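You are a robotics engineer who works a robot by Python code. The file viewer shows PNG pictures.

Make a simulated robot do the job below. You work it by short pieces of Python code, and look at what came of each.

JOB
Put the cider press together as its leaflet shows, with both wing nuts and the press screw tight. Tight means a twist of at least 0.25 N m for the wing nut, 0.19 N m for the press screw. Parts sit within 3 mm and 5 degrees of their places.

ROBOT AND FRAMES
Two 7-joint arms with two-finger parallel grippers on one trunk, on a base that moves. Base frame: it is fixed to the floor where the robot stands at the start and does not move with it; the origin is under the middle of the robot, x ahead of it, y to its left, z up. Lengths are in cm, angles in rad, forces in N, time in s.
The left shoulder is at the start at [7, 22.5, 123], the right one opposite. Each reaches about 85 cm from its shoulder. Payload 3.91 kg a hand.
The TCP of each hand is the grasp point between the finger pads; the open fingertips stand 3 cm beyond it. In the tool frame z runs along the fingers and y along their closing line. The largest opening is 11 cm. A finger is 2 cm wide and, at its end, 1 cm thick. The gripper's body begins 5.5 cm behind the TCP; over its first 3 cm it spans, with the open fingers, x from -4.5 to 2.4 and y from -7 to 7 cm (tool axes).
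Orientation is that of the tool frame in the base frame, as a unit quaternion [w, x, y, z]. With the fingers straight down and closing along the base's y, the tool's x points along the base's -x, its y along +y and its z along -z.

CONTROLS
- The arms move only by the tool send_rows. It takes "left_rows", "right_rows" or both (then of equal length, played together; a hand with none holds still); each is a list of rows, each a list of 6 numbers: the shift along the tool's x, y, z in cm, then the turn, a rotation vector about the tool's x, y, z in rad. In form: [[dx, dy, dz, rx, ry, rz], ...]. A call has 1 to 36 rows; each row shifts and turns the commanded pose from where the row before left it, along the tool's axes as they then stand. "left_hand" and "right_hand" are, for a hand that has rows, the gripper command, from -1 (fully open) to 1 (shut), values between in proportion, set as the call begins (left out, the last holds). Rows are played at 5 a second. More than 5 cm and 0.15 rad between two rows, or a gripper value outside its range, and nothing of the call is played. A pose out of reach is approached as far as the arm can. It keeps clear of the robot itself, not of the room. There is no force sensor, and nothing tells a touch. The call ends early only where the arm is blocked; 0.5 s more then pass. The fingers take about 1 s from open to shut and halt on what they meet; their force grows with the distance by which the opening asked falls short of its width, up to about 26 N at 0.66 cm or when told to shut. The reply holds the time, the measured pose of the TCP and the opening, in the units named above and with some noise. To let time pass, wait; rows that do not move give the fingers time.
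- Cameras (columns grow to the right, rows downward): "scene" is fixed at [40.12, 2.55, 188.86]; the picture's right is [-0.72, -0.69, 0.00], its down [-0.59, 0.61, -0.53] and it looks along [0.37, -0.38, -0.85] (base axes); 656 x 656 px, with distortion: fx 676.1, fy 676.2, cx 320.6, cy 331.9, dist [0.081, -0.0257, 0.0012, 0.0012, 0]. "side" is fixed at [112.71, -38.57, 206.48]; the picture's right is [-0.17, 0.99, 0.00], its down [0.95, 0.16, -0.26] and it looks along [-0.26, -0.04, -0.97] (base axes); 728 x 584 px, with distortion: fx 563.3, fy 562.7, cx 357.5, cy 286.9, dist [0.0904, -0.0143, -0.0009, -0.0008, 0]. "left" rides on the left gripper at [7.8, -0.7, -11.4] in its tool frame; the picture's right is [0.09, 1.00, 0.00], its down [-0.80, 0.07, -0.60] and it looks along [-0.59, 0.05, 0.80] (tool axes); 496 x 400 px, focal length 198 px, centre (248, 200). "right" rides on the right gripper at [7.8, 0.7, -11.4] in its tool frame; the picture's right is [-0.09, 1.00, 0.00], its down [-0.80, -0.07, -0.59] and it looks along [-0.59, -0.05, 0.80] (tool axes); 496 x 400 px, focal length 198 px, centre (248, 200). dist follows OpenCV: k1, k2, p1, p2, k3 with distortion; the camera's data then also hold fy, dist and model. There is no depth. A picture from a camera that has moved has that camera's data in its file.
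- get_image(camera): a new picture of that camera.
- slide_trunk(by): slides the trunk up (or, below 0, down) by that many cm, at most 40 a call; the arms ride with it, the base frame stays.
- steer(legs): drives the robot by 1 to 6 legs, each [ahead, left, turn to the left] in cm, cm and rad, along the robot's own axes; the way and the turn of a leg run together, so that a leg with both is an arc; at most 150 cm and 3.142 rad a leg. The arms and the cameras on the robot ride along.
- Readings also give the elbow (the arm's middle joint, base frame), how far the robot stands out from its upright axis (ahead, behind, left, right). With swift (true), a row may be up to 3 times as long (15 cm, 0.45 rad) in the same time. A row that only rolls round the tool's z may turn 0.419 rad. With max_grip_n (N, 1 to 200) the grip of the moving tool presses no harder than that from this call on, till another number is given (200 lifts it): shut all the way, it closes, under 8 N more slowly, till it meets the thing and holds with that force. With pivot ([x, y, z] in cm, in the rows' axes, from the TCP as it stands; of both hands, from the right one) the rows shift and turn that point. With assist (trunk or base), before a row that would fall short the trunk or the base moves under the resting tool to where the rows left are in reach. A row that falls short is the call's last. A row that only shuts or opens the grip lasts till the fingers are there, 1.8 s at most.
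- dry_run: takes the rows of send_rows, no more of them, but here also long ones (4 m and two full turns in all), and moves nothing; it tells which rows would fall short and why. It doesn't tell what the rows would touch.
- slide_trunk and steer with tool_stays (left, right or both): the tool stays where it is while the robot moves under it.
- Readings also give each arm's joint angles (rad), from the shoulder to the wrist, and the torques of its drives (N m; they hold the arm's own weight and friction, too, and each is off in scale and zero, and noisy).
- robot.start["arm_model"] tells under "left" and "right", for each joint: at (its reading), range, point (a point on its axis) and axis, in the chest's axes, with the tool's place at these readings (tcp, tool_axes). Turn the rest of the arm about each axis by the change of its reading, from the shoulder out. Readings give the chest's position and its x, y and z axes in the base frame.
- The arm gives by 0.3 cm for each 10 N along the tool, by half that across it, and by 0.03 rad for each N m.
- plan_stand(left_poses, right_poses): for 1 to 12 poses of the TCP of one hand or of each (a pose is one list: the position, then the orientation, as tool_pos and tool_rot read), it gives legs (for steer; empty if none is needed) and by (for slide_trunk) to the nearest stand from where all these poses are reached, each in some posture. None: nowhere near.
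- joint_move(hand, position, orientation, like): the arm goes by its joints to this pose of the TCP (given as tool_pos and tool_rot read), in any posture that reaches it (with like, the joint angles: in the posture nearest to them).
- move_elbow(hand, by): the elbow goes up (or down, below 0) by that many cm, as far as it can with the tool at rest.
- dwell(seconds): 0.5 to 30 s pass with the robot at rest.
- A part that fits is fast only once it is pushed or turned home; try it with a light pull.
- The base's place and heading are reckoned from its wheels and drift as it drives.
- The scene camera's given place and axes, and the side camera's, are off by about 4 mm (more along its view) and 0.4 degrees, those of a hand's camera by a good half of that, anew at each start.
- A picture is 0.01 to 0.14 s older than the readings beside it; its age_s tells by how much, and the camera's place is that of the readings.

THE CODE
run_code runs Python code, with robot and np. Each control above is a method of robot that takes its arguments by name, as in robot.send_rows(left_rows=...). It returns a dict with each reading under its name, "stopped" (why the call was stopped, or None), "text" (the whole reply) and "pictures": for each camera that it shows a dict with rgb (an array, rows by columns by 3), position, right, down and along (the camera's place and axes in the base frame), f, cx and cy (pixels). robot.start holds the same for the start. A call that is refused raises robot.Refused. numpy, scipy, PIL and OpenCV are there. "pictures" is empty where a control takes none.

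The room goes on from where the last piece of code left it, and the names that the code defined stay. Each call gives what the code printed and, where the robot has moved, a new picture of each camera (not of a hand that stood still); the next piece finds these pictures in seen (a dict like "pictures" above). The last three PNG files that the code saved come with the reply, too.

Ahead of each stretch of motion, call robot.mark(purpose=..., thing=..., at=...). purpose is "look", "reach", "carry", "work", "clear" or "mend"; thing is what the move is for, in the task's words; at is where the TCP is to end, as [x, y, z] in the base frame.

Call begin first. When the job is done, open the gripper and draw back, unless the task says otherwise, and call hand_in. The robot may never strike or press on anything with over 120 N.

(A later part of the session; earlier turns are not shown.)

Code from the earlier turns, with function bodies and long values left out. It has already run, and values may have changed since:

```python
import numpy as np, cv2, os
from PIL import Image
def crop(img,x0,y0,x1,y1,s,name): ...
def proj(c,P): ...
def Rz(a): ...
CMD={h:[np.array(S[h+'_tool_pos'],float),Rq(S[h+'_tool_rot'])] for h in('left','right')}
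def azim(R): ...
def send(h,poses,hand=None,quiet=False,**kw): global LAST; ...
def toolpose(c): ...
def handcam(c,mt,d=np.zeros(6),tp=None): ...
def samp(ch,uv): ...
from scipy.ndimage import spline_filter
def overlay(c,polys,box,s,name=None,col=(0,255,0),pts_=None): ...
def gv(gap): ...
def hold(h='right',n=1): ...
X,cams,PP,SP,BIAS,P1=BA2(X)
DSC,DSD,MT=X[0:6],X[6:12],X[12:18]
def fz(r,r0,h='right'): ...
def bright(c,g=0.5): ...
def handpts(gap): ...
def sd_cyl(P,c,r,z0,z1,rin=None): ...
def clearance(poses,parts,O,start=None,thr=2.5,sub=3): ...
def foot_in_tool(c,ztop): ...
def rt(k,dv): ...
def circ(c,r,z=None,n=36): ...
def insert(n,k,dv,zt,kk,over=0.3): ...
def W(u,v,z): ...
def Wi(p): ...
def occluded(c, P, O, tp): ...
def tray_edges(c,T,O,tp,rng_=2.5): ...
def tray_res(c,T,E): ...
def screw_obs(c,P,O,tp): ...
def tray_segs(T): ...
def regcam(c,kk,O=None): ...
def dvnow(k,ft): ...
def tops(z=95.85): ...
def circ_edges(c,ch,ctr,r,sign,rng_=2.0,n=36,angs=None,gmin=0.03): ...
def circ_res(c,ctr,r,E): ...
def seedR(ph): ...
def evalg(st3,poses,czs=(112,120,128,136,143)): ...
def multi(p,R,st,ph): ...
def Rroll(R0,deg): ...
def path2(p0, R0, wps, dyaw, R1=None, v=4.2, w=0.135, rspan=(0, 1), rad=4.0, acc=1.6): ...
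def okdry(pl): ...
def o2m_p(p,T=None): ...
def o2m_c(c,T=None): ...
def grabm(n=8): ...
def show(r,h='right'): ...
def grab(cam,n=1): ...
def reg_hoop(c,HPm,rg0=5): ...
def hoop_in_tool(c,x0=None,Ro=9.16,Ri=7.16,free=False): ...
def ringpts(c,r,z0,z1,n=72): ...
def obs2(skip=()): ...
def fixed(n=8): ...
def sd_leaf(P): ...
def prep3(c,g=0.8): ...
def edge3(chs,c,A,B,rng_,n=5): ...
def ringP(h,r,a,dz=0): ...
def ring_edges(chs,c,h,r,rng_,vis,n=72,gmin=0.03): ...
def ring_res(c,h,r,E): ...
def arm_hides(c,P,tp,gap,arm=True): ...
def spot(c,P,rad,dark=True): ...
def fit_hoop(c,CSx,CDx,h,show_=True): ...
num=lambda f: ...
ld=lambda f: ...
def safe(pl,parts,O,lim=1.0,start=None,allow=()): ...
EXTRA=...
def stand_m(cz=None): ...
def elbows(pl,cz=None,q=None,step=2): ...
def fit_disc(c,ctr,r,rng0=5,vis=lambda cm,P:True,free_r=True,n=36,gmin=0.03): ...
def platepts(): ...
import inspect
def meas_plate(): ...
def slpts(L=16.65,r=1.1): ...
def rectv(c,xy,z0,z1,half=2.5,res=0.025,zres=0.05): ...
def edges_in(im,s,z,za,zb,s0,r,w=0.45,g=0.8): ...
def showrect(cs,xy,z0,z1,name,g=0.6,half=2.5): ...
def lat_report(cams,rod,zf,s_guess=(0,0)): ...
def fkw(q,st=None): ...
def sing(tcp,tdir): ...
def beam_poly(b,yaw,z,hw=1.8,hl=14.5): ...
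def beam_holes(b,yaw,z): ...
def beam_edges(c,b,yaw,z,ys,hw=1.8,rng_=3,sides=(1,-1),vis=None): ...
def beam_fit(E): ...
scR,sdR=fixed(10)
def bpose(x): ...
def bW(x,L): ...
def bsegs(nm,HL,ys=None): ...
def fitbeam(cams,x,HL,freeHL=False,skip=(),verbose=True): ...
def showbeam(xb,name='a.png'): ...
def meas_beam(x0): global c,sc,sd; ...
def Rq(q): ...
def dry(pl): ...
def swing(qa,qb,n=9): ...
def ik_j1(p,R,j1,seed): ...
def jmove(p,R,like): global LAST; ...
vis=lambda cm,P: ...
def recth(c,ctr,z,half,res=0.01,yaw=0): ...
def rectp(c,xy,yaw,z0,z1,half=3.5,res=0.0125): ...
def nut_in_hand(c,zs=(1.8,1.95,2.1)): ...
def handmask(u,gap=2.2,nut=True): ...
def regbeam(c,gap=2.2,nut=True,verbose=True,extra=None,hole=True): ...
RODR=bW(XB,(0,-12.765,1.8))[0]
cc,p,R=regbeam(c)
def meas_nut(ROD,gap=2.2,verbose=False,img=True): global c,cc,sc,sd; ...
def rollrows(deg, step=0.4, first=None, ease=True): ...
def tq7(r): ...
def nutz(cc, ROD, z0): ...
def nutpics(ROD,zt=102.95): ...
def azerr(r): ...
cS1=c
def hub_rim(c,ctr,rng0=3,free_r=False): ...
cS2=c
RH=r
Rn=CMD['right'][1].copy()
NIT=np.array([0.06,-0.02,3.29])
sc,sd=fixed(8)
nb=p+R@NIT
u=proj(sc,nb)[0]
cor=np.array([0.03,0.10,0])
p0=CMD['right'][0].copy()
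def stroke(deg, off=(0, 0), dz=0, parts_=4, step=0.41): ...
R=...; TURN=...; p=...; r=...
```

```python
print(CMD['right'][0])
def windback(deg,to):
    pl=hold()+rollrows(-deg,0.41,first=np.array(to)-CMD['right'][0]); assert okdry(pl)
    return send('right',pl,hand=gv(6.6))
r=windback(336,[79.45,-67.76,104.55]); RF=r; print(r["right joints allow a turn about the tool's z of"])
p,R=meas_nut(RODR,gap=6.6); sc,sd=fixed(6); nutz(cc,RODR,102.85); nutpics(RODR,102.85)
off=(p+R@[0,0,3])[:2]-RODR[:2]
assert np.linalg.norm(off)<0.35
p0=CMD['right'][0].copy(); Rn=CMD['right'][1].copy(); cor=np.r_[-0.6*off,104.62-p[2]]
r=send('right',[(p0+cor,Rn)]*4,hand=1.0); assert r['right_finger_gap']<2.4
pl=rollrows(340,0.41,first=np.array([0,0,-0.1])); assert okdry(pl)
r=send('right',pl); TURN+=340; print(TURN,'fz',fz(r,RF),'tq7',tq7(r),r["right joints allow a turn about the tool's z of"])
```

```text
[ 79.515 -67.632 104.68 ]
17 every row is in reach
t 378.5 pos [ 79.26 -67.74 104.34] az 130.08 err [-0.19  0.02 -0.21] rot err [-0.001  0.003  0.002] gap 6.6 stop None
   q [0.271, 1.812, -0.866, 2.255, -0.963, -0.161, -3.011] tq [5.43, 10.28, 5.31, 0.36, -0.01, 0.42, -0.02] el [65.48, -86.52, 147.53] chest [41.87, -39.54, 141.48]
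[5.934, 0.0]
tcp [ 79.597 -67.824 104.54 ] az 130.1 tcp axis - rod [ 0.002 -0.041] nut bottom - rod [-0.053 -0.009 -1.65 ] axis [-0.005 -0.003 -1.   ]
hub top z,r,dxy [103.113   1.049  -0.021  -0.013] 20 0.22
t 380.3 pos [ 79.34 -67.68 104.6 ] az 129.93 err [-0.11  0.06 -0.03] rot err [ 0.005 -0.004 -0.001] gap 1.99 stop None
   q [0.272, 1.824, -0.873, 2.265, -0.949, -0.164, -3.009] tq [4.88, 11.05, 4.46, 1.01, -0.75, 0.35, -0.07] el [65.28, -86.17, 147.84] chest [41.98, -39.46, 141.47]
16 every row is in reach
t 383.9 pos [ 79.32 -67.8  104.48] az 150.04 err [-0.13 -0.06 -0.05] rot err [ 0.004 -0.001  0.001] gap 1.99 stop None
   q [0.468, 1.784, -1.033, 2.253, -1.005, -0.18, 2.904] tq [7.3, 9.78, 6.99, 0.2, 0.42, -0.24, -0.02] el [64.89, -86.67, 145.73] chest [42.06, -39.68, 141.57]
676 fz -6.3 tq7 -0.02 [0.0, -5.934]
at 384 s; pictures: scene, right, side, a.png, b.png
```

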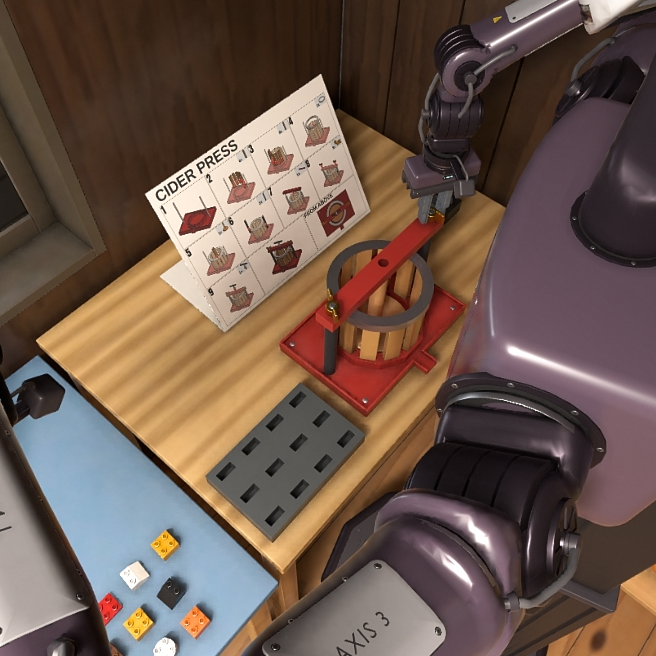

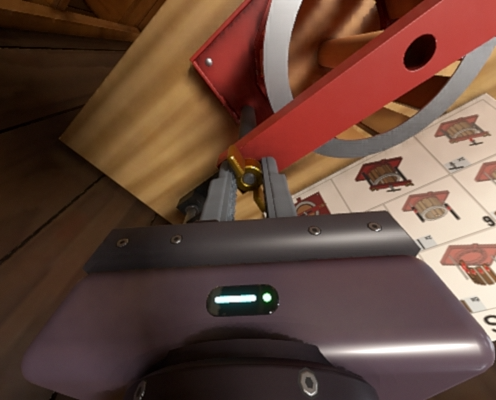

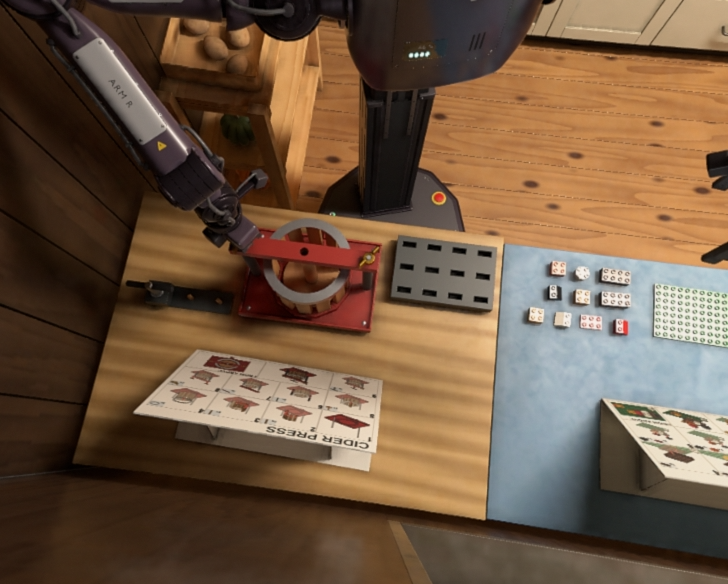

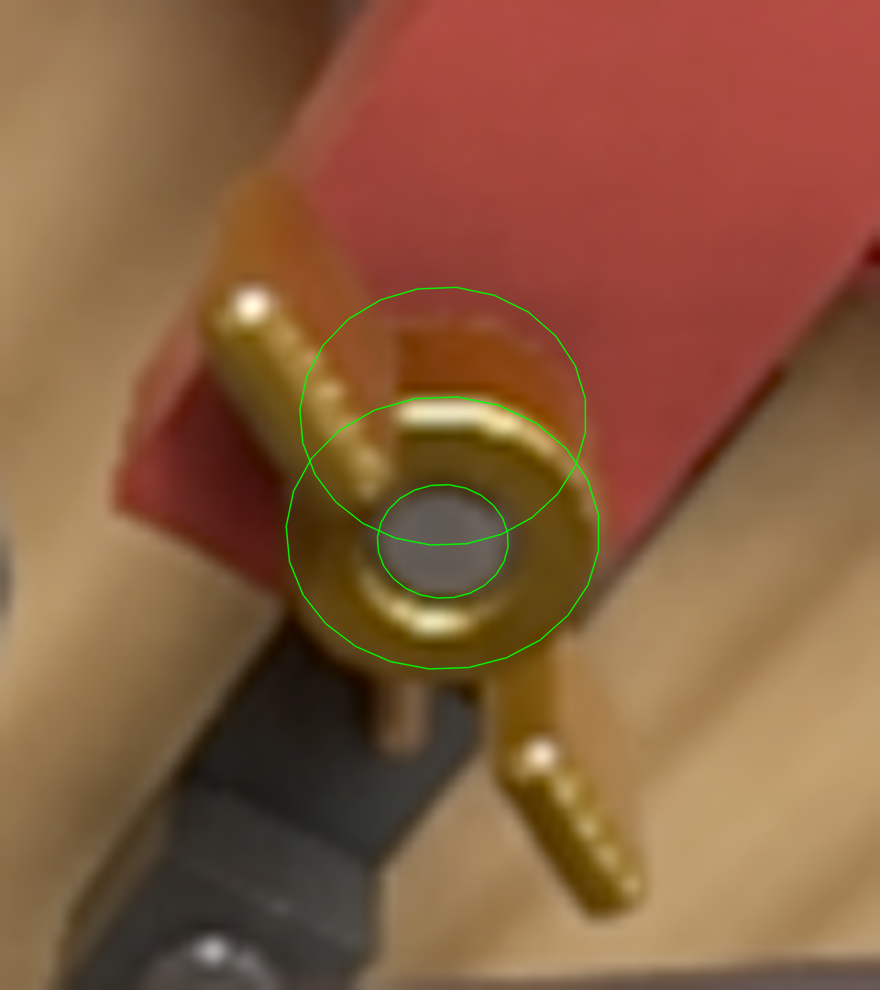

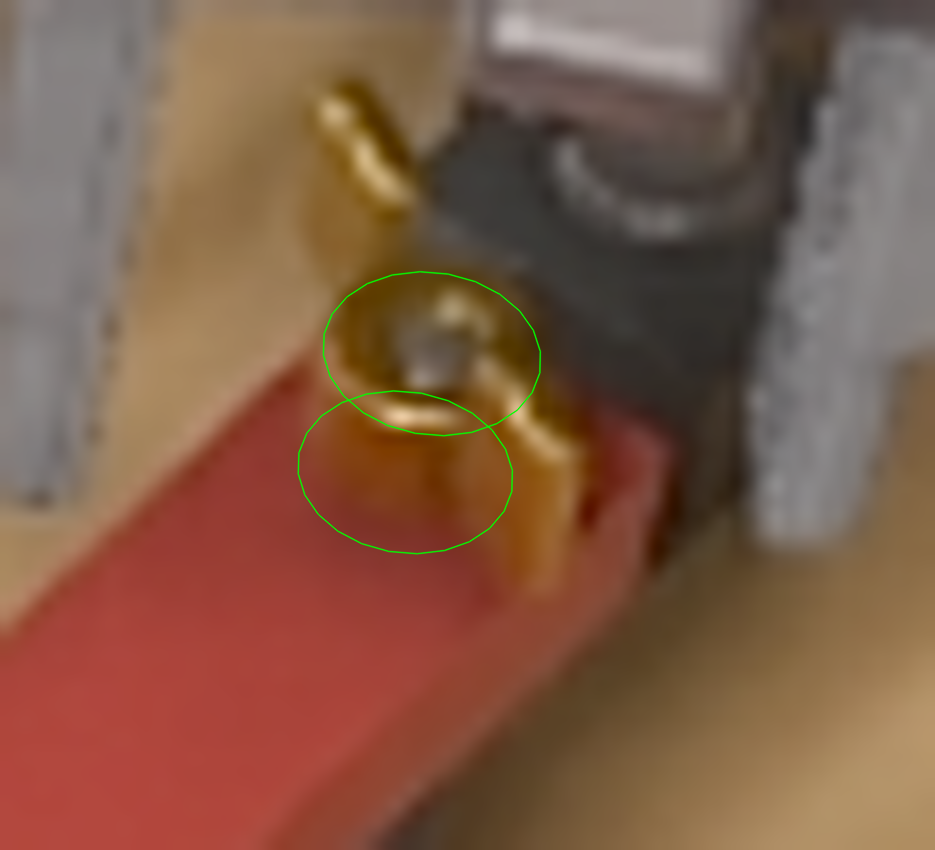

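```python
def regrip(z_true=104.62):
    p,R=meas_nut(RODR,gap=6.6); off=(p+R@[0,0,3])[:2]-RODR[:2]; assert np.linalg.norm(off)<0.35
    p0=CMD['right'][0].copy(); Rn=CMD['right'][1].copy(); cor=np.r_[-0.5*off,np.clip(z_true-p[2],-0.15,0.15)]
    r=send('right',[(p0+cor,Rn)]*4,hand=1.0); assert r['right_finger_gap']<2.5; return r
r=windback(340,CMD['right'][0]+[0,0,0.05]); RF=r
regrip(104.58)
pl=rollrows(340,0.41,first=np.array([0,0,-0.13])); assert okdry(pl)
r=send('right',pl); TURN+=351; print(TURN,'fz',fz(r,RF),'tq7',tq7(r),r["right joints allow a turn about the tool's z of"])
c,_=grab('right',3); cA=c
assert tq7(r)<0.12
r=windback(226,CMD['right'][0]+[0,0,0.05]); RF=r
c,_=grab('right',3); cB=c
p0=CMD['right'][0].copy(); Rn=CMD['right'][1].copy()
r=send('right',hold(n=4),hand=1.0); assert r['right_finger_gap']<2.4
pl=rollrows(226,0.41,first=np.array([0,0,-0.09])); assert okdry(pl)
r=send('right',pl); TURN+=226; print(TURN,'fz',fz(r,RF),'tq7',tq7(r),r["right joints allow a turn about the tool's z of"])
p,R=meas_nut(RODR,img=False)
crop(np.hstack([bright(x_,0.7)['rgb'][130:225,205:295] for x_ in (cA,cB,c)]),0,0,270,95,5,'a.png')
```

```text
17 every row is in reach
t 388.3 pos [ 79.28 -67.91 104.71] az 130.45 err [-0.17 -0.17  0.13] rot err [-0.004 -0.     0.008] gap 6.56 stop None
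   q [0.236, 1.826, -0.834, 2.265, -0.955, -0.161, -3.004] tq [4.74, 10.19, 5.15, 0.94, -0.14, 0.37, -0.07] el [65.46, -86.11, 147.82] chest [41.99, -39.6, 141.37]
tcp [ 79.573 -67.864 104.711] az 130.3 tcp axis - rod [-0.01  -0.094] nut bottom - rod [-0.064 -0.063 -1.479] axis [-0.001 -0.008 -1.   ]
t 389.6 pos [ 79.26 -67.76 104.67] az 130.08 err [-0.19 -0.07  0.22] rot err [-0.003 -0.001  0.002] gap 2.07 stop None
   q [0.234, 1.824, -0.834, 2.262, -0.949, -0.161, -3.004] tq [4.94, 9.71, 4.75, 1.22, -0.06, 0.32, -0.01] el [65.46, -86.11, 147.82] chest [41.96, -39.61, 141.37]
16 every row is in reach
t 393.2 pos [ 79.3  -67.74 104.32] az 150.04 err [-0.15 -0.05  0.  ] rot err [0.001 0.002 0.001] gap 2.09 stop None
   q [0.527, 1.765, -1.094, 2.243, -1.019, -0.195, 2.896] tq [4.69, 8.13, 4.8, 1.19, -0.2, 0.32, -0.07] el [64.23, -86.7, 145.83] chest [41.9, -39.49, 141.95]
1027 fz 3.2 tq7 -0.07 [0.0, -5.934]
12 every row is in reach
t 396.5 pos [ 79.52 -67.67 104.34] az 16.27 err [ 0.07  0.02 -0.03] rot err [0.004 0.001 0.005] gap 6.58 stop None
   q [0.349, 1.798, -0.927, 2.255, -0.983, -0.169, -1.031] tq [4.82, 10.29, 4.85, 1.11, 0.01, 0.16, -0.04] el [65.25, -86.34, 146.8] chest [41.91, -39.44, 141.36]
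t 398.2 pos [ 79.39 -67.77 104.4 ] az 16.38 err [-0.06 -0.08  0.03] rot err [-0.004 -0.001  0.007] gap 2.07 stop None
   q [0.346, 1.796, -0.927, 2.258, -0.99, -0.182, -1.025] tq [5.37, 8.11, 5.02, 2.06, 0.29, 0.76, 0.02] el [64.91, -86.13, 146.65] chest [41.87, -39.52, 141.38]
11 every row is in reach
t 400.8 pos [ 79.39 -67.83 104.31] az 150.04 err [-0.06 -0.14  0.03] rot err [-0.    -0.     0.001] gap 2.07 stop None
   q [0.464, 1.782, -1.03, 2.253, -1.009, -0.185, 2.908] tq [5.31, 8.75, 4.95, 1.89, -0.03, 1.03, 0.02] el [64.55, -86.66, 146.08] chest [41.92, -39.51, 141.38]
1253 fz 0.5 tq7 0.02 [0.0, -5.934]
tcp [ 79.659 -67.847 104.358] az 150.1 tcp axis - rod [ 0.081 -0.063] nut bottom - rod [ 0.019 -0.052 -1.832] axis [ 0.    -0.003 -1.   ]
at 401 s; pictures: scene, side, a.png
```

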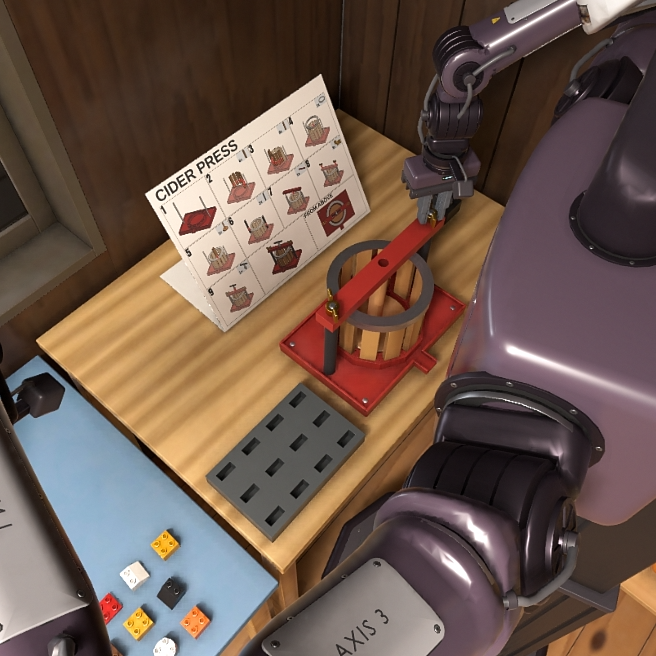

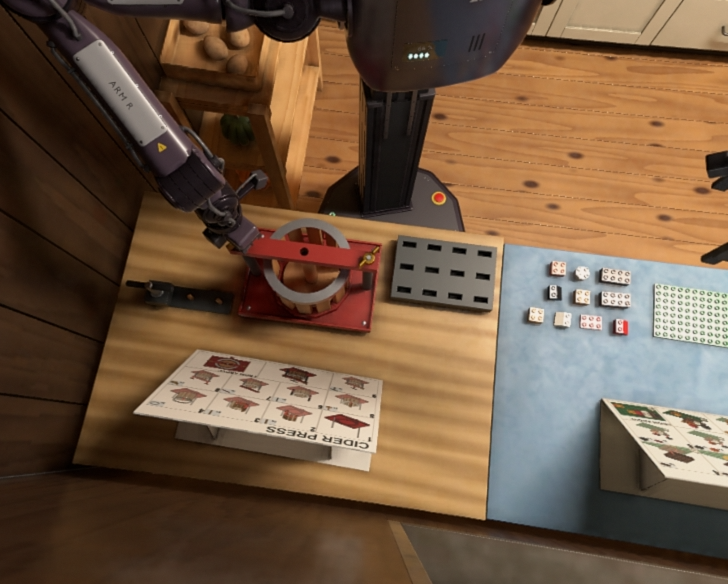

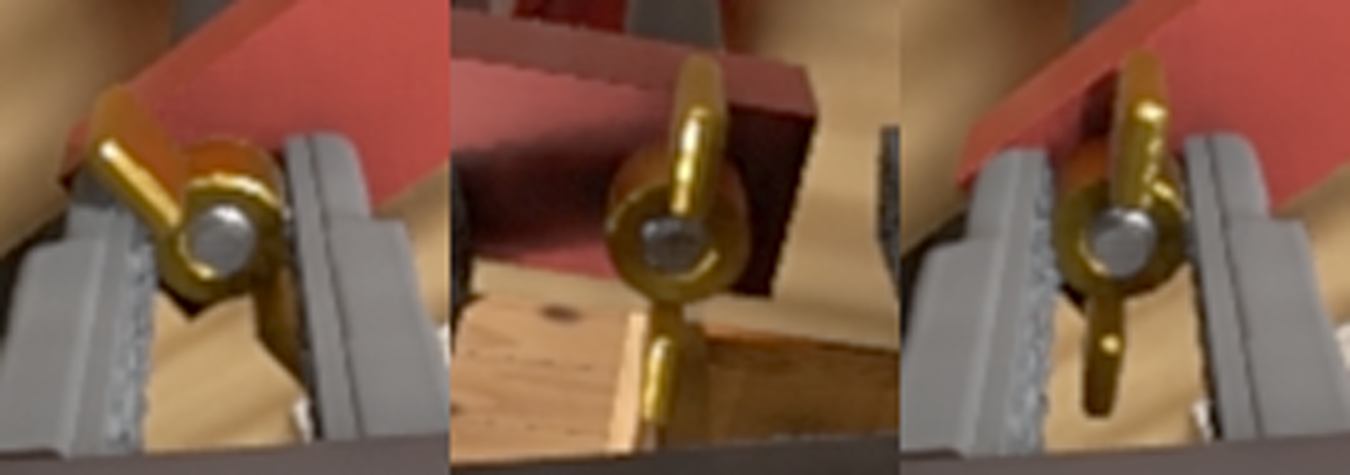

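```python
r=windback(338,CMD['right'][0]+[0,0,0.08]); RF=r
regrip(104.5)
r=send('right',rollrows(150,0.41,first=np.array([0,0,-0.07]))); TURN+=150; print(TURN,'tq7',tq7(r),'az',azerr(r))
def step_(d,st=0.32):
    global TURN
    r=send('right',rollrows(d,st,ease=False),quiet=True); TURN+=d; print(TURN,'tq7',tq7(r),'az',azerr(r),'gap',r['right_finger_gap'],'fz',fz(r,RF),r["right joints allow a turn about the tool's z of"]); return r
for k in range(6):
    if tq7(r)>0.1: break
    r=step_(27,0.24)
c,_=grab('right',3); cA=c; crop(bright(c,0.7)['rgb'],200,125,300,225,8,'a.png')
```

```text
17 every row is in reach
t 405.5 pos [ 79.52 -67.78 104.41] az 128.55 err [ 0.07 -0.09  0.05] rot err [ 0.004 -0.002  0.01 ] gap 6.62 stop None
   q [0.258, 1.813, -0.864, 2.255, -0.948, -0.168, -2.985] tq [5.07, 10.49, 4.66, 1.23, 0.05, 0.21, 0.01] el [65.83, -86.29, 147.49] chest [42.04, -39.39, 141.58]
tcp [ 79.64  -67.785 104.461] az 128.5 tcp axis - rod [0.066 0.007] nut bottom - rod [ 0.013  0.041 -1.729] axis [ 0.001 -0.    -1.   ]
t 407.2 pos [ 79.4  -67.75 104.38] az 127.88 err [-0.02 -0.06 -0.02] rot err [ 0.005  0.002 -0.002] gap 2.07 stop None
   q [0.258, 1.812, -0.862, 2.257, -0.951, -0.166, -2.972] tq [5.56, 9.86, 5.24, 0.93, -0.24, 0.27, 0.01] el [65.83, -86.29, 147.49] chest [42.03, -39.4, 141.58]
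t 409.3 pos [ 79.56 -67.86 104.34] az 337.80 err [ 0.14 -0.17  0.01] rot err [ 0.002  0.002 -0.004] gap 2.06 stop None
   q [0.353, 1.791, -0.937, 2.25, -0.984, -0.176, -0.361] tq [4.95, 8.98, 4.09, 2.97, 0.04, 1.04, 0.03] el [65.07, -86.55, 146.74] chest [41.96, -39.63, 141.59]
1403 tq7 0.03 az -0.2
1430 tq7 -0.02 az 0.21 gap 1.97 fz -0.3 [2.793, -3.142]
1457 tq7 -0.03 az 0.18 gap 1.97 fz 0.4 [2.443, -3.491]
1484 tq7 0.26 az 0.62 gap 2.04 fz 5.0 [1.92, -4.014]
at 412 s; pictures: scene, right, side, a.png
```

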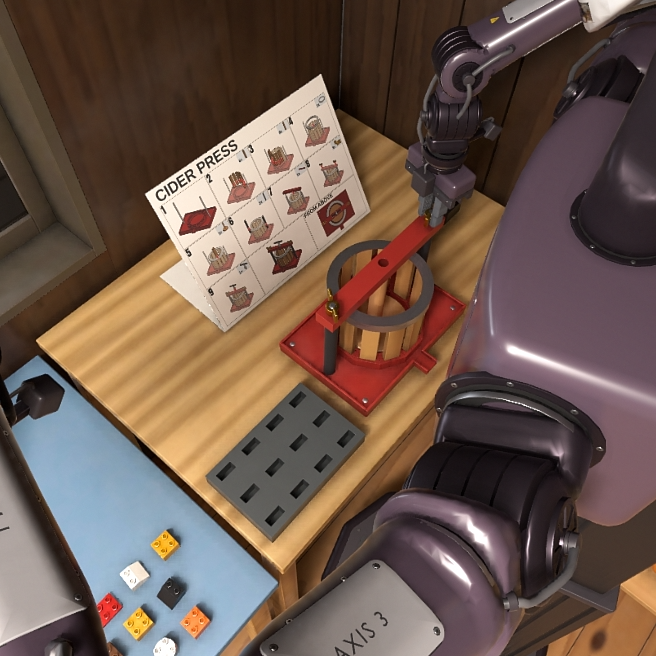

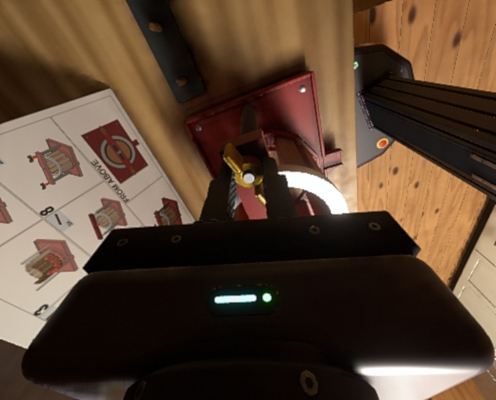

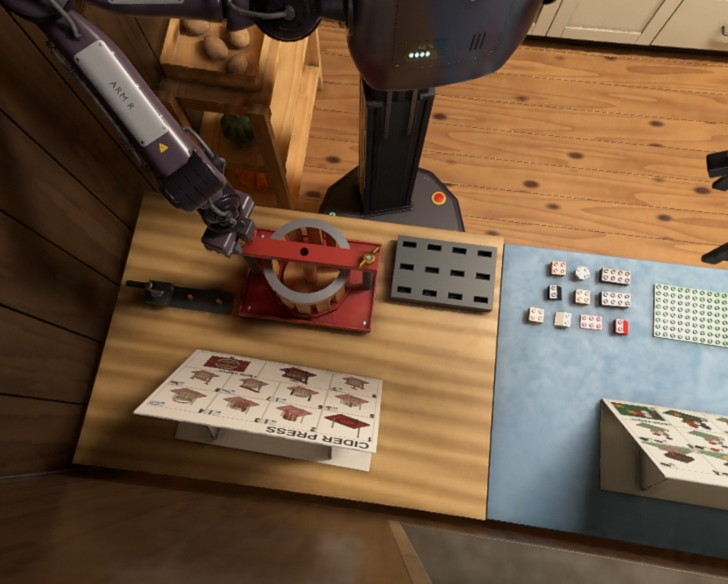

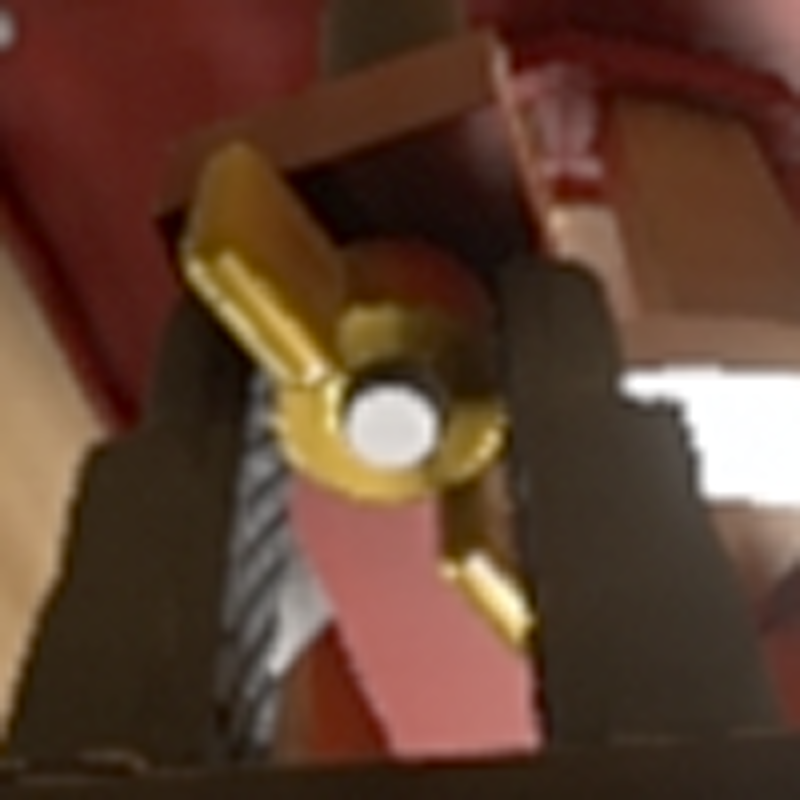

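```python
r=step_(5,0.05)
if tq7(r)<0.38: r=step_(3.5,0.05)
c,_=grab('right',3); crop(np.hstack([bright(cA,0.7)['rgb'][125:225,200:300],bright(c,0.7)['rgb'][125:225,200:300]]),0,0,200,100,6,'a.png')
print(r['right_joint torques'])
```

```text
1489 tq7 0.27 az 0.8 gap 2.1 fz 2.9 [1.745, -4.189]
1492.5 tq7 0.5 az 1.28 gap 2.1 fz 1.6 [1.745, -4.189]
[5.07, 9.96, 4.12, 1.79, -0.08, 0.83, 0.5]
at 413 s; pictures: scene, right, side, a.png
```

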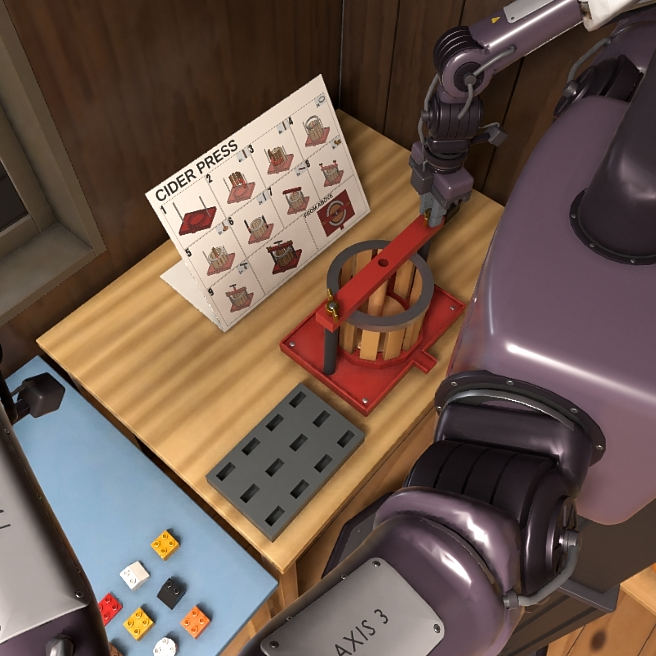

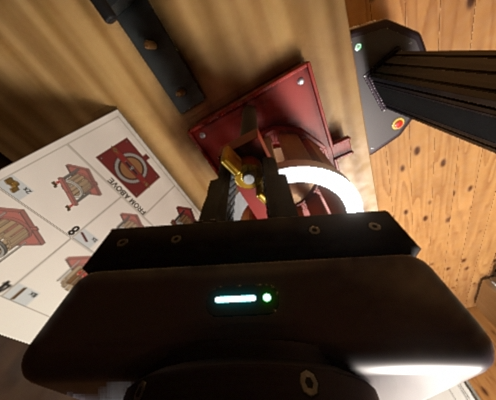

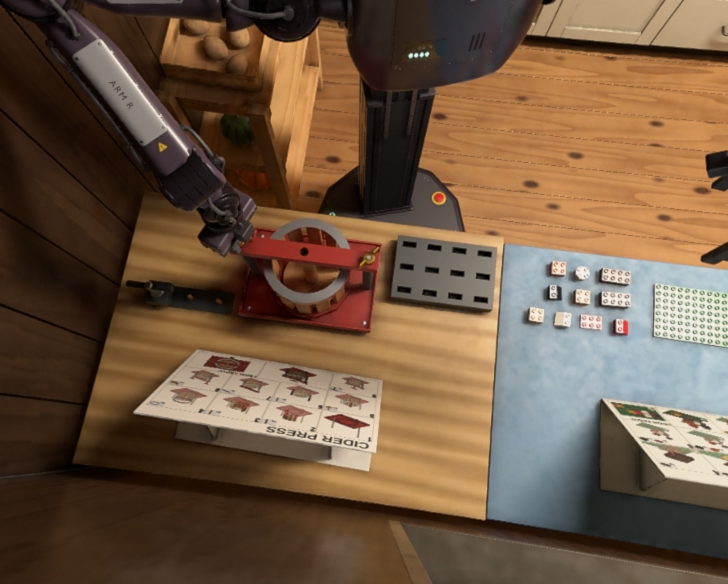

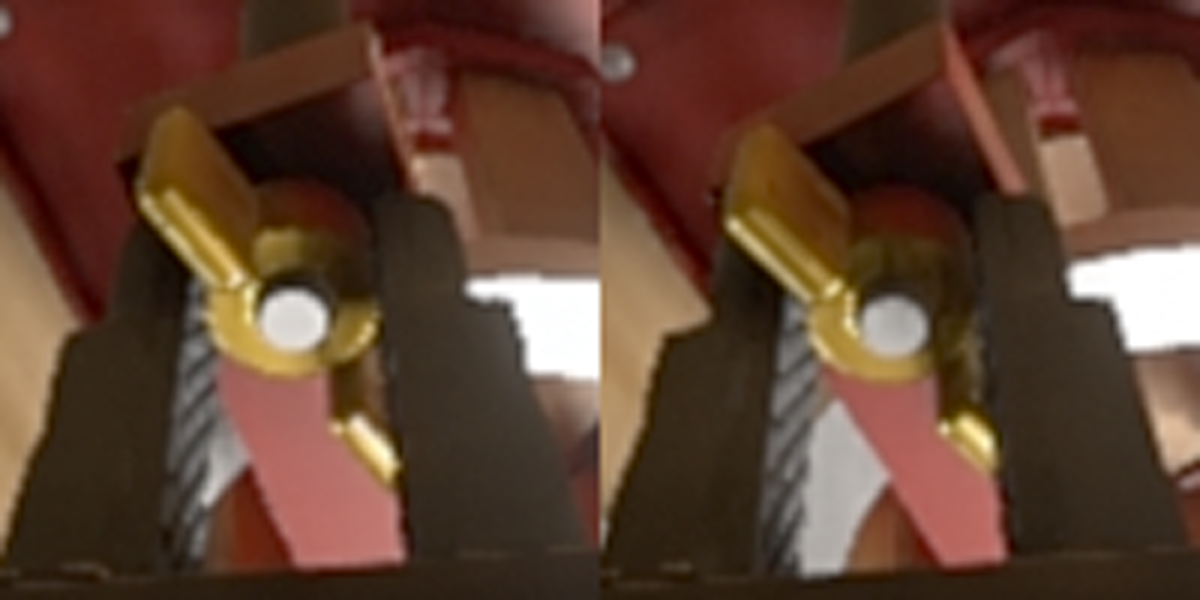

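```python
sT=np.array(P1['screwtop'])
def rectp2(c,xy,yaw,z0,z1,half=6,res=0.025):
    s_=np.arange(-half,half,res); z=np.arange(z1,z0,-res); S,Z=np.meshgrid(s_,z)
    uv=proj(c,np.c_[xy[0]+S.ravel()*np.cos(yaw),xy[1]+S.ravel()*np.sin(yaw),Z.ravel()])
    im=np.stack([samp(spline_filter(c['rgb'][...,k].astype(float),3),uv).reshape(S.shape) for k in range(3)],-1)
    im=((np.clip(im,0,255)/255.)**0.6*255).astype(np.uint8).copy()
    for v in np.arange(-5,5.1,1): im[::8,int((v+half)/res)]=(0,255,0)
    for v in np.arange(np.ceil(z0+.01),z1,1): im[int((z1-v)/res),::8]=(0,255,0); cv2.putText(im,str(int(v)),(2,int((z1-v)/res)),0,0.4,(255,255,0),1)
    return im
scS,sdS=scR,sdR
Image.fromarray(np.hstack([rectp2(x_,sT+[-0.1,-0.15,0],np.radians(92),79.5,92) for x_ in (cS1,cS2)])).save('a.png')
crop(bright(cS1,0.6)['rgb'],0,100,160,260,6,'b.png')
u=proj(scS,sT)[0]; crop(bright(scS,0.6)['rgb'],int(u[0])-35,int(u[1])-25,int(u[0])+30,int(u[1])+50,12,'c.png')
```

```text
at 413 s; pictures: a.png, b.png, c.png
```

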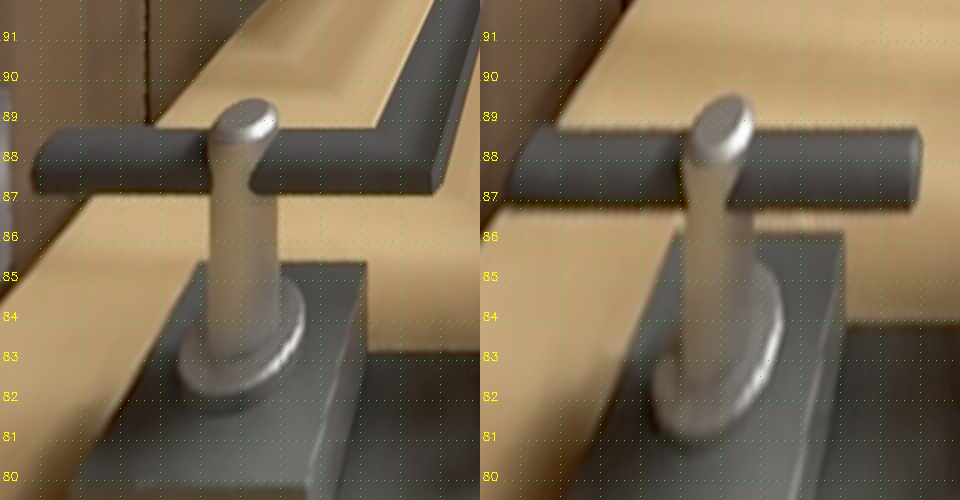

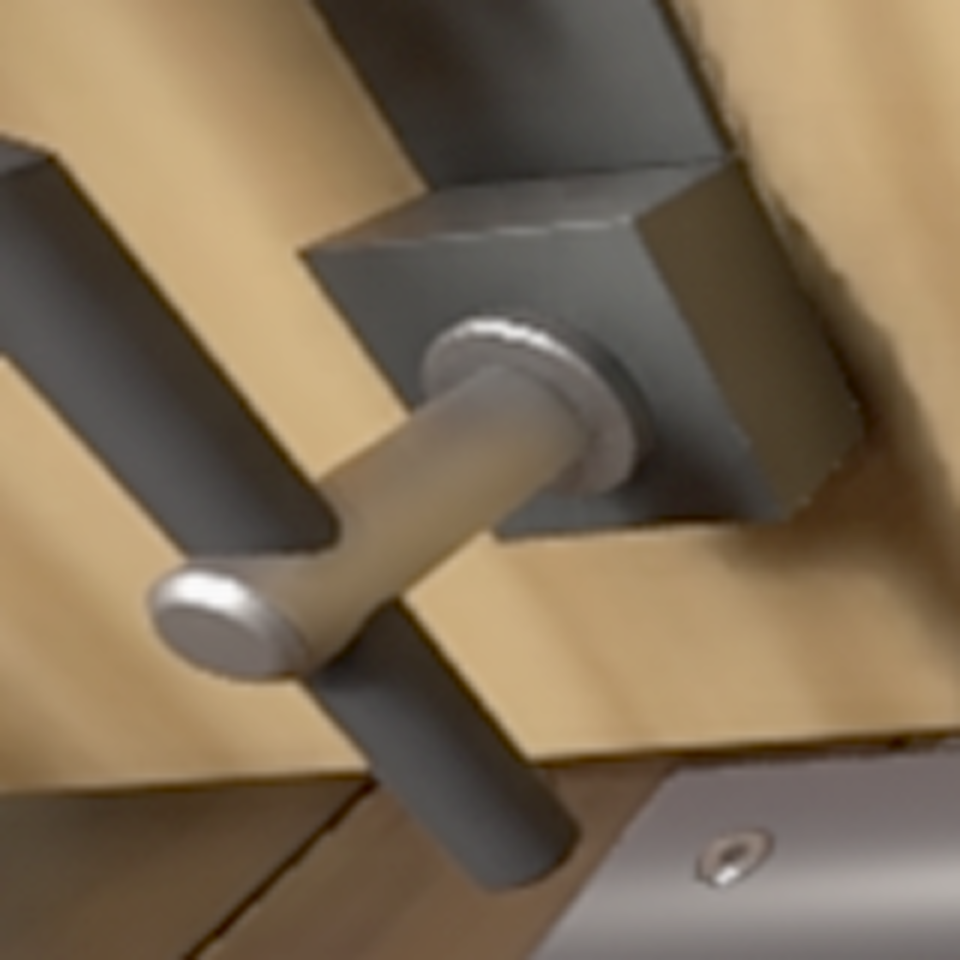

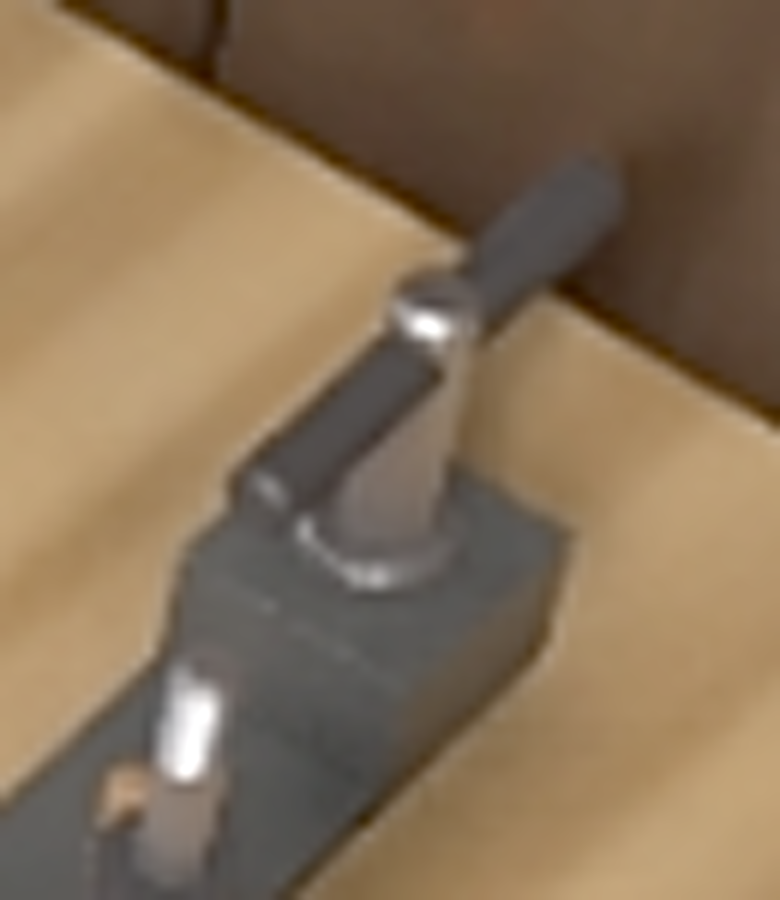

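```python
EXTRA['nutR']=lambda P:sd_cyl(P,RODR,2.7,101.1,103.6)
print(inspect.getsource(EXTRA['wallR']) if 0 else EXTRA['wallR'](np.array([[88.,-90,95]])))
p0=CMD['right'][0].copy(); R0=CMD['right'][1].copy(); az0=azim(R0); print(az0)
hov=np.array([sT[0]-0.12,sT[1]-0.2,93.3]); O=obs2(['sl1','sl2'])
best=None
for az in (452,448,444,440,434):
    pl1=path2(p0,R0,[(p0[0],p0[1],109),(85.5,-80,106),(hov[0],hov[1],99),hov],az-az0,v=4.0,w=0.146,rad=[2.0,6,4],rspan=(0.06,0.98))
    print(az,end=' '); ok=okdry(pl1+[(hov-[0,0,3],pl1[-1][1]),(hov-[0,0,6],pl1[-1][1])])
    if ok and best is None: best=(az,pl1); break
print(clearance(pl1,handpts(5.8),O,None,4,3)); elbows(pl1,141.5,step=4)
```

```text
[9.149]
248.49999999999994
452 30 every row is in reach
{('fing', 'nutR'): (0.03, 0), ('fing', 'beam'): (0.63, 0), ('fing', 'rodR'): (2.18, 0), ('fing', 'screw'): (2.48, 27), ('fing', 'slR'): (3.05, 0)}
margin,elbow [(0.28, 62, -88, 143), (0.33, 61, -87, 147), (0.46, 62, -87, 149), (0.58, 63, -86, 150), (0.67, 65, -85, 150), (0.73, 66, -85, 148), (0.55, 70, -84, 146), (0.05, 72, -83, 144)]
at 413 s; pictures: scene, side
```

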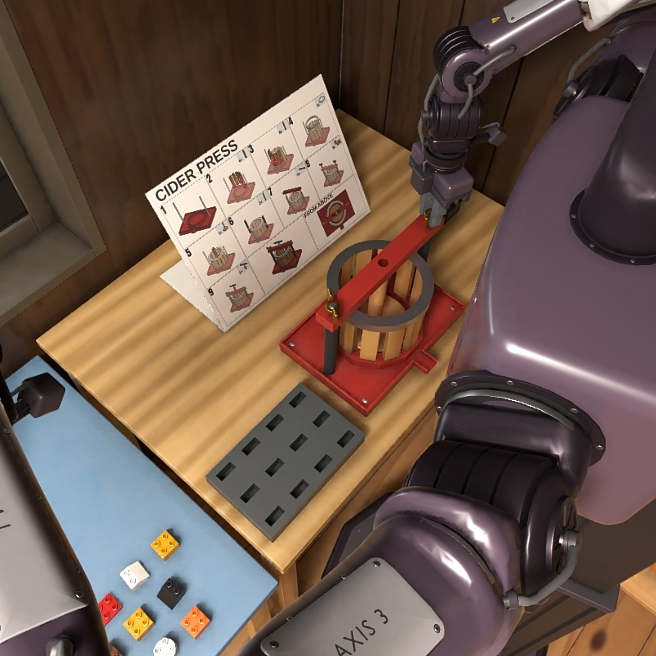

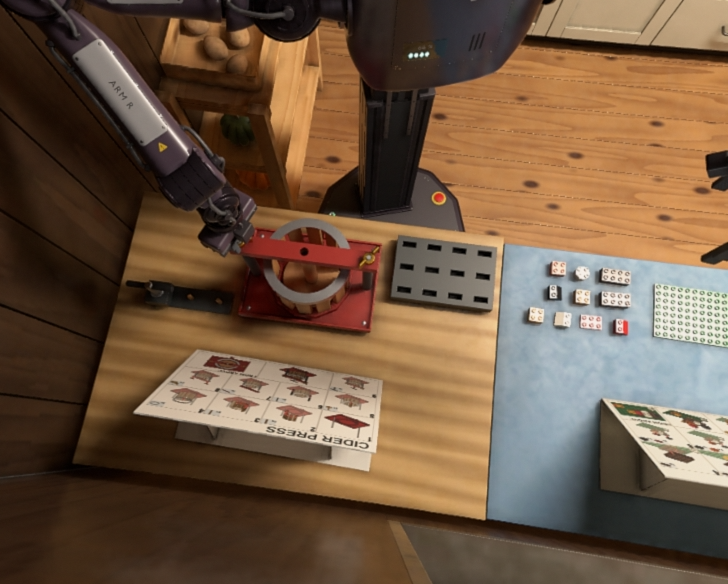

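```python
for p,R in best[1]: print(np.round(p,2),round(azim(R),1))
```

```text
[ 79.42 -67.69 105.35] 248.5
[ 79.44 -67.73 107.52] 252.7
[ 79.96 -68.78 108.64] 260.6
[ 80.61 -70.1  108.41] 268.6
[ 81.19 -71.27 108.13] 276.5
[ 81.72 -72.35 107.87] 284.4
[ 82.22 -73.36 107.62] 292.4
[ 82.7  -74.32 107.38] 300.3
[ 83.15 -75.25 107.15] 308.2
[ 83.58 -76.15 106.89] 316.2
[ 84.   -77.02 106.6 ] 324.1
[ 84.38 -77.87 106.28] 332.0
[ 84.76 -78.71 105.92] 340.0
[ 85.11 -79.53 105.54] 347.9
[ 85.45 -80.34 105.12] 355.8
[ 85.77 -81.13 104.65] 3.8
[ 86.07 -81.92 104.15] 11.7
[ 86.37 -82.71 103.61] 19.6
[ 86.64 -83.49 103.02] 27.6
[ 86.9  -84.26 102.38] 35.5
[ 87.17 -85.06 101.71] 43.4
[ 87.43 -85.87 100.97] 51.4
[ 87.68 -86.62 100.1 ] 59.3
[ 87.9  -87.3   99.05] 67.2
[ 88.08 -87.83  97.78] 75.2
[ 88.19 -88.17  96.23] 83.1
[ 88.22 -88.25  94.32] 90.8
[ 88.22 -88.25  93.3 ] 92.0
at 413 s; pictures: none, as the robot has not moved
```

```python
robot.mark(purpose='clear',thing='right wing nut',at=[79.4,-67.7,107.5])
r=send('right',hold(),hand=gv(5.8))
assert r['right_finger_gap']>5.4
robot.mark(purpose='reach',thing='press screw',at=[88.3,-88.1,87.3])
assert okdry(best[1])
r=send('right',best[1])
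print(r['right_joint angles'] if 'right_joint angles' in r else list(r.keys()))
c,_=grab('right',6)
Image.fromarray(cv2.resize(bright(c,0.7)['rgb'],None,fx=2,fy=2,interpolation=cv2.INTER_CUBIC)).save('a.png')
```

```text
t 413.9 pos [ 79.38 -67.76 104.46] az 248.54 err [-0.04 -0.07  0.13] rot err [ 0.001 -0.002  0.001] gap 5.81 stop None
   q [0.401, 1.787, -0.981, 2.255, -0.991, -0.185, 1.192] tq [5.56, 9.35, 5.17, 0.6, -0.07, 0.2, -0.05] el [64.98, -86.84, 146.46] chest [41.99, -39.51, 141.55]
28 every row is in reach
t 420.4 pos [ 88.11 -88.37  93.47] az 92.07 err [-0.1  -0.12  0.17] rot err [-0.001  0.001  0.001] gap 5.81 stop None
   q [-0.031, 1.538, -0.735, 1.335, -0.812, 0.131, -3.018] tq [6.55, 15.1, 5.53, -1.45, -0.07, 0.18, -0.05] el [67.33, -85.99, 139.34] chest [42.12, -39.61, 141.48]
[-0.031, 1.538, -0.735, 1.335, -0.812, 0.131, -3.018]
at 420 s; pictures: scene, right, side, a.png
```

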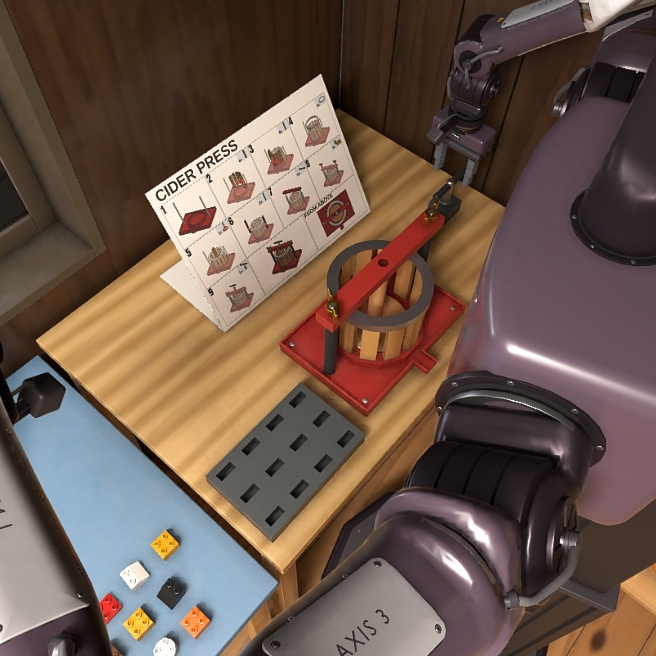

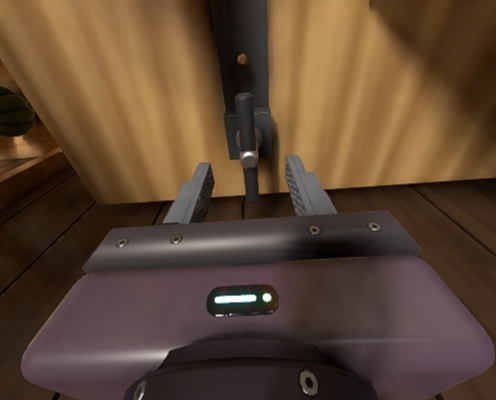

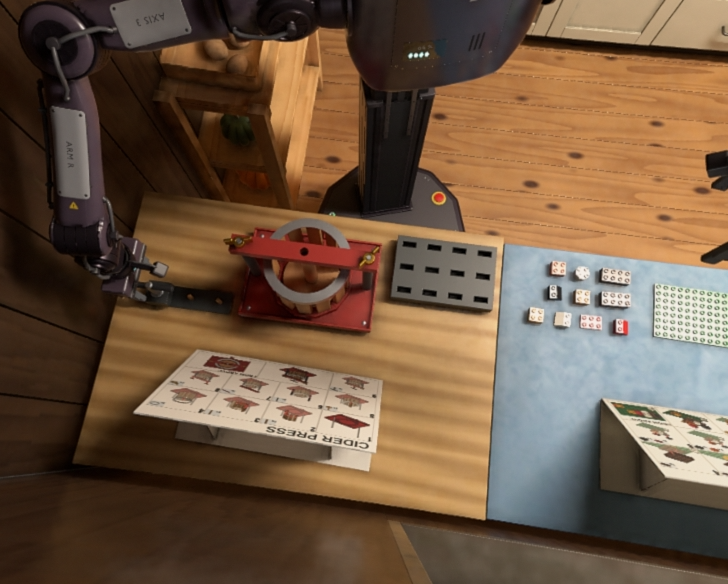

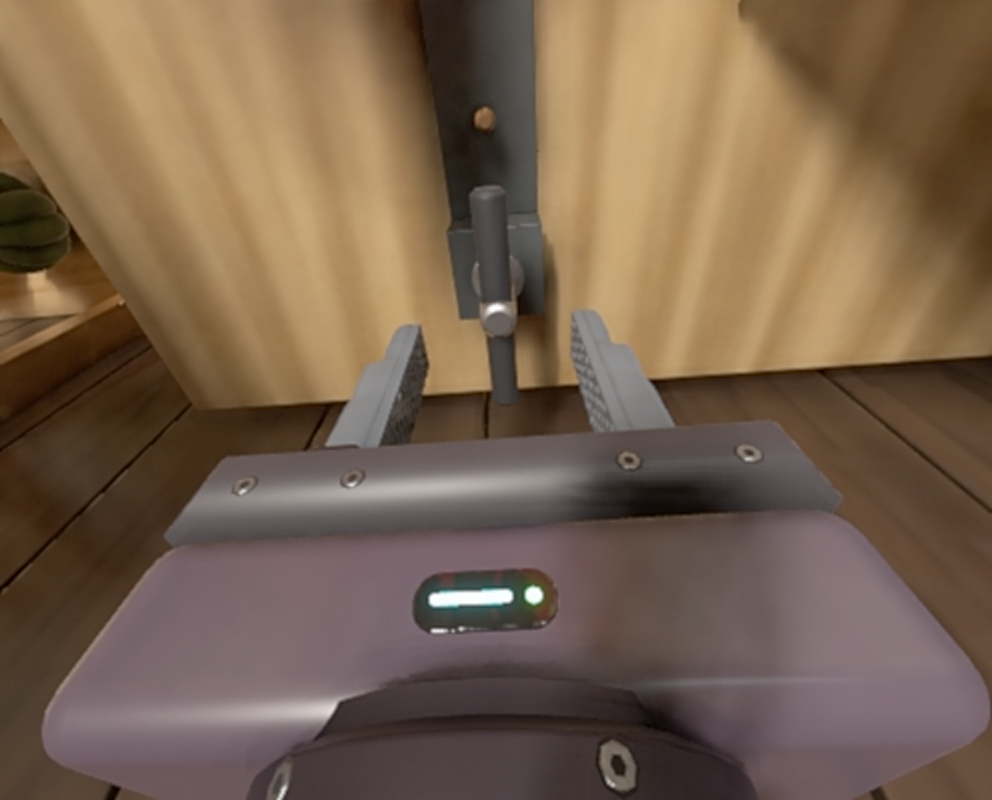

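```python
c,_=grab('right',8); CH1=c
tp=toolpose(c); print(tp[0],azim(tp[1]))
cc=handcam(c,MT,np.zeros(6),tp)
sT=np.array([88.34,-88.05,89.0])
def hbar(ctr,yaw,z=88.0,r=0.55,L=5):
    u=np.array([np.cos(np.radians(yaw)),np.sin(np.radians(yaw)),0]); v=np.array([-u[1],u[0],0]); c0=np.r_[ctr[:2],z]
    return np.array([c0+L*u+r*v,c0+L*u-r*v,c0-L*u-r*v,c0-L*u+r*v])
overlay(bright(cc,0.7),[circ(sT,0.8,89.0,30),circ(sT,1.4,83.6,30),hbar(sT,92)],(195,80,305,210),8,'a.png')
crop(bright(cc,0.6)['rgb'],195,80,305,210,8,'b.png')
```

```text
[ 88.222 -88.484  93.574] 92.29929282657343
at 420 s; pictures: a.png, b.png
```

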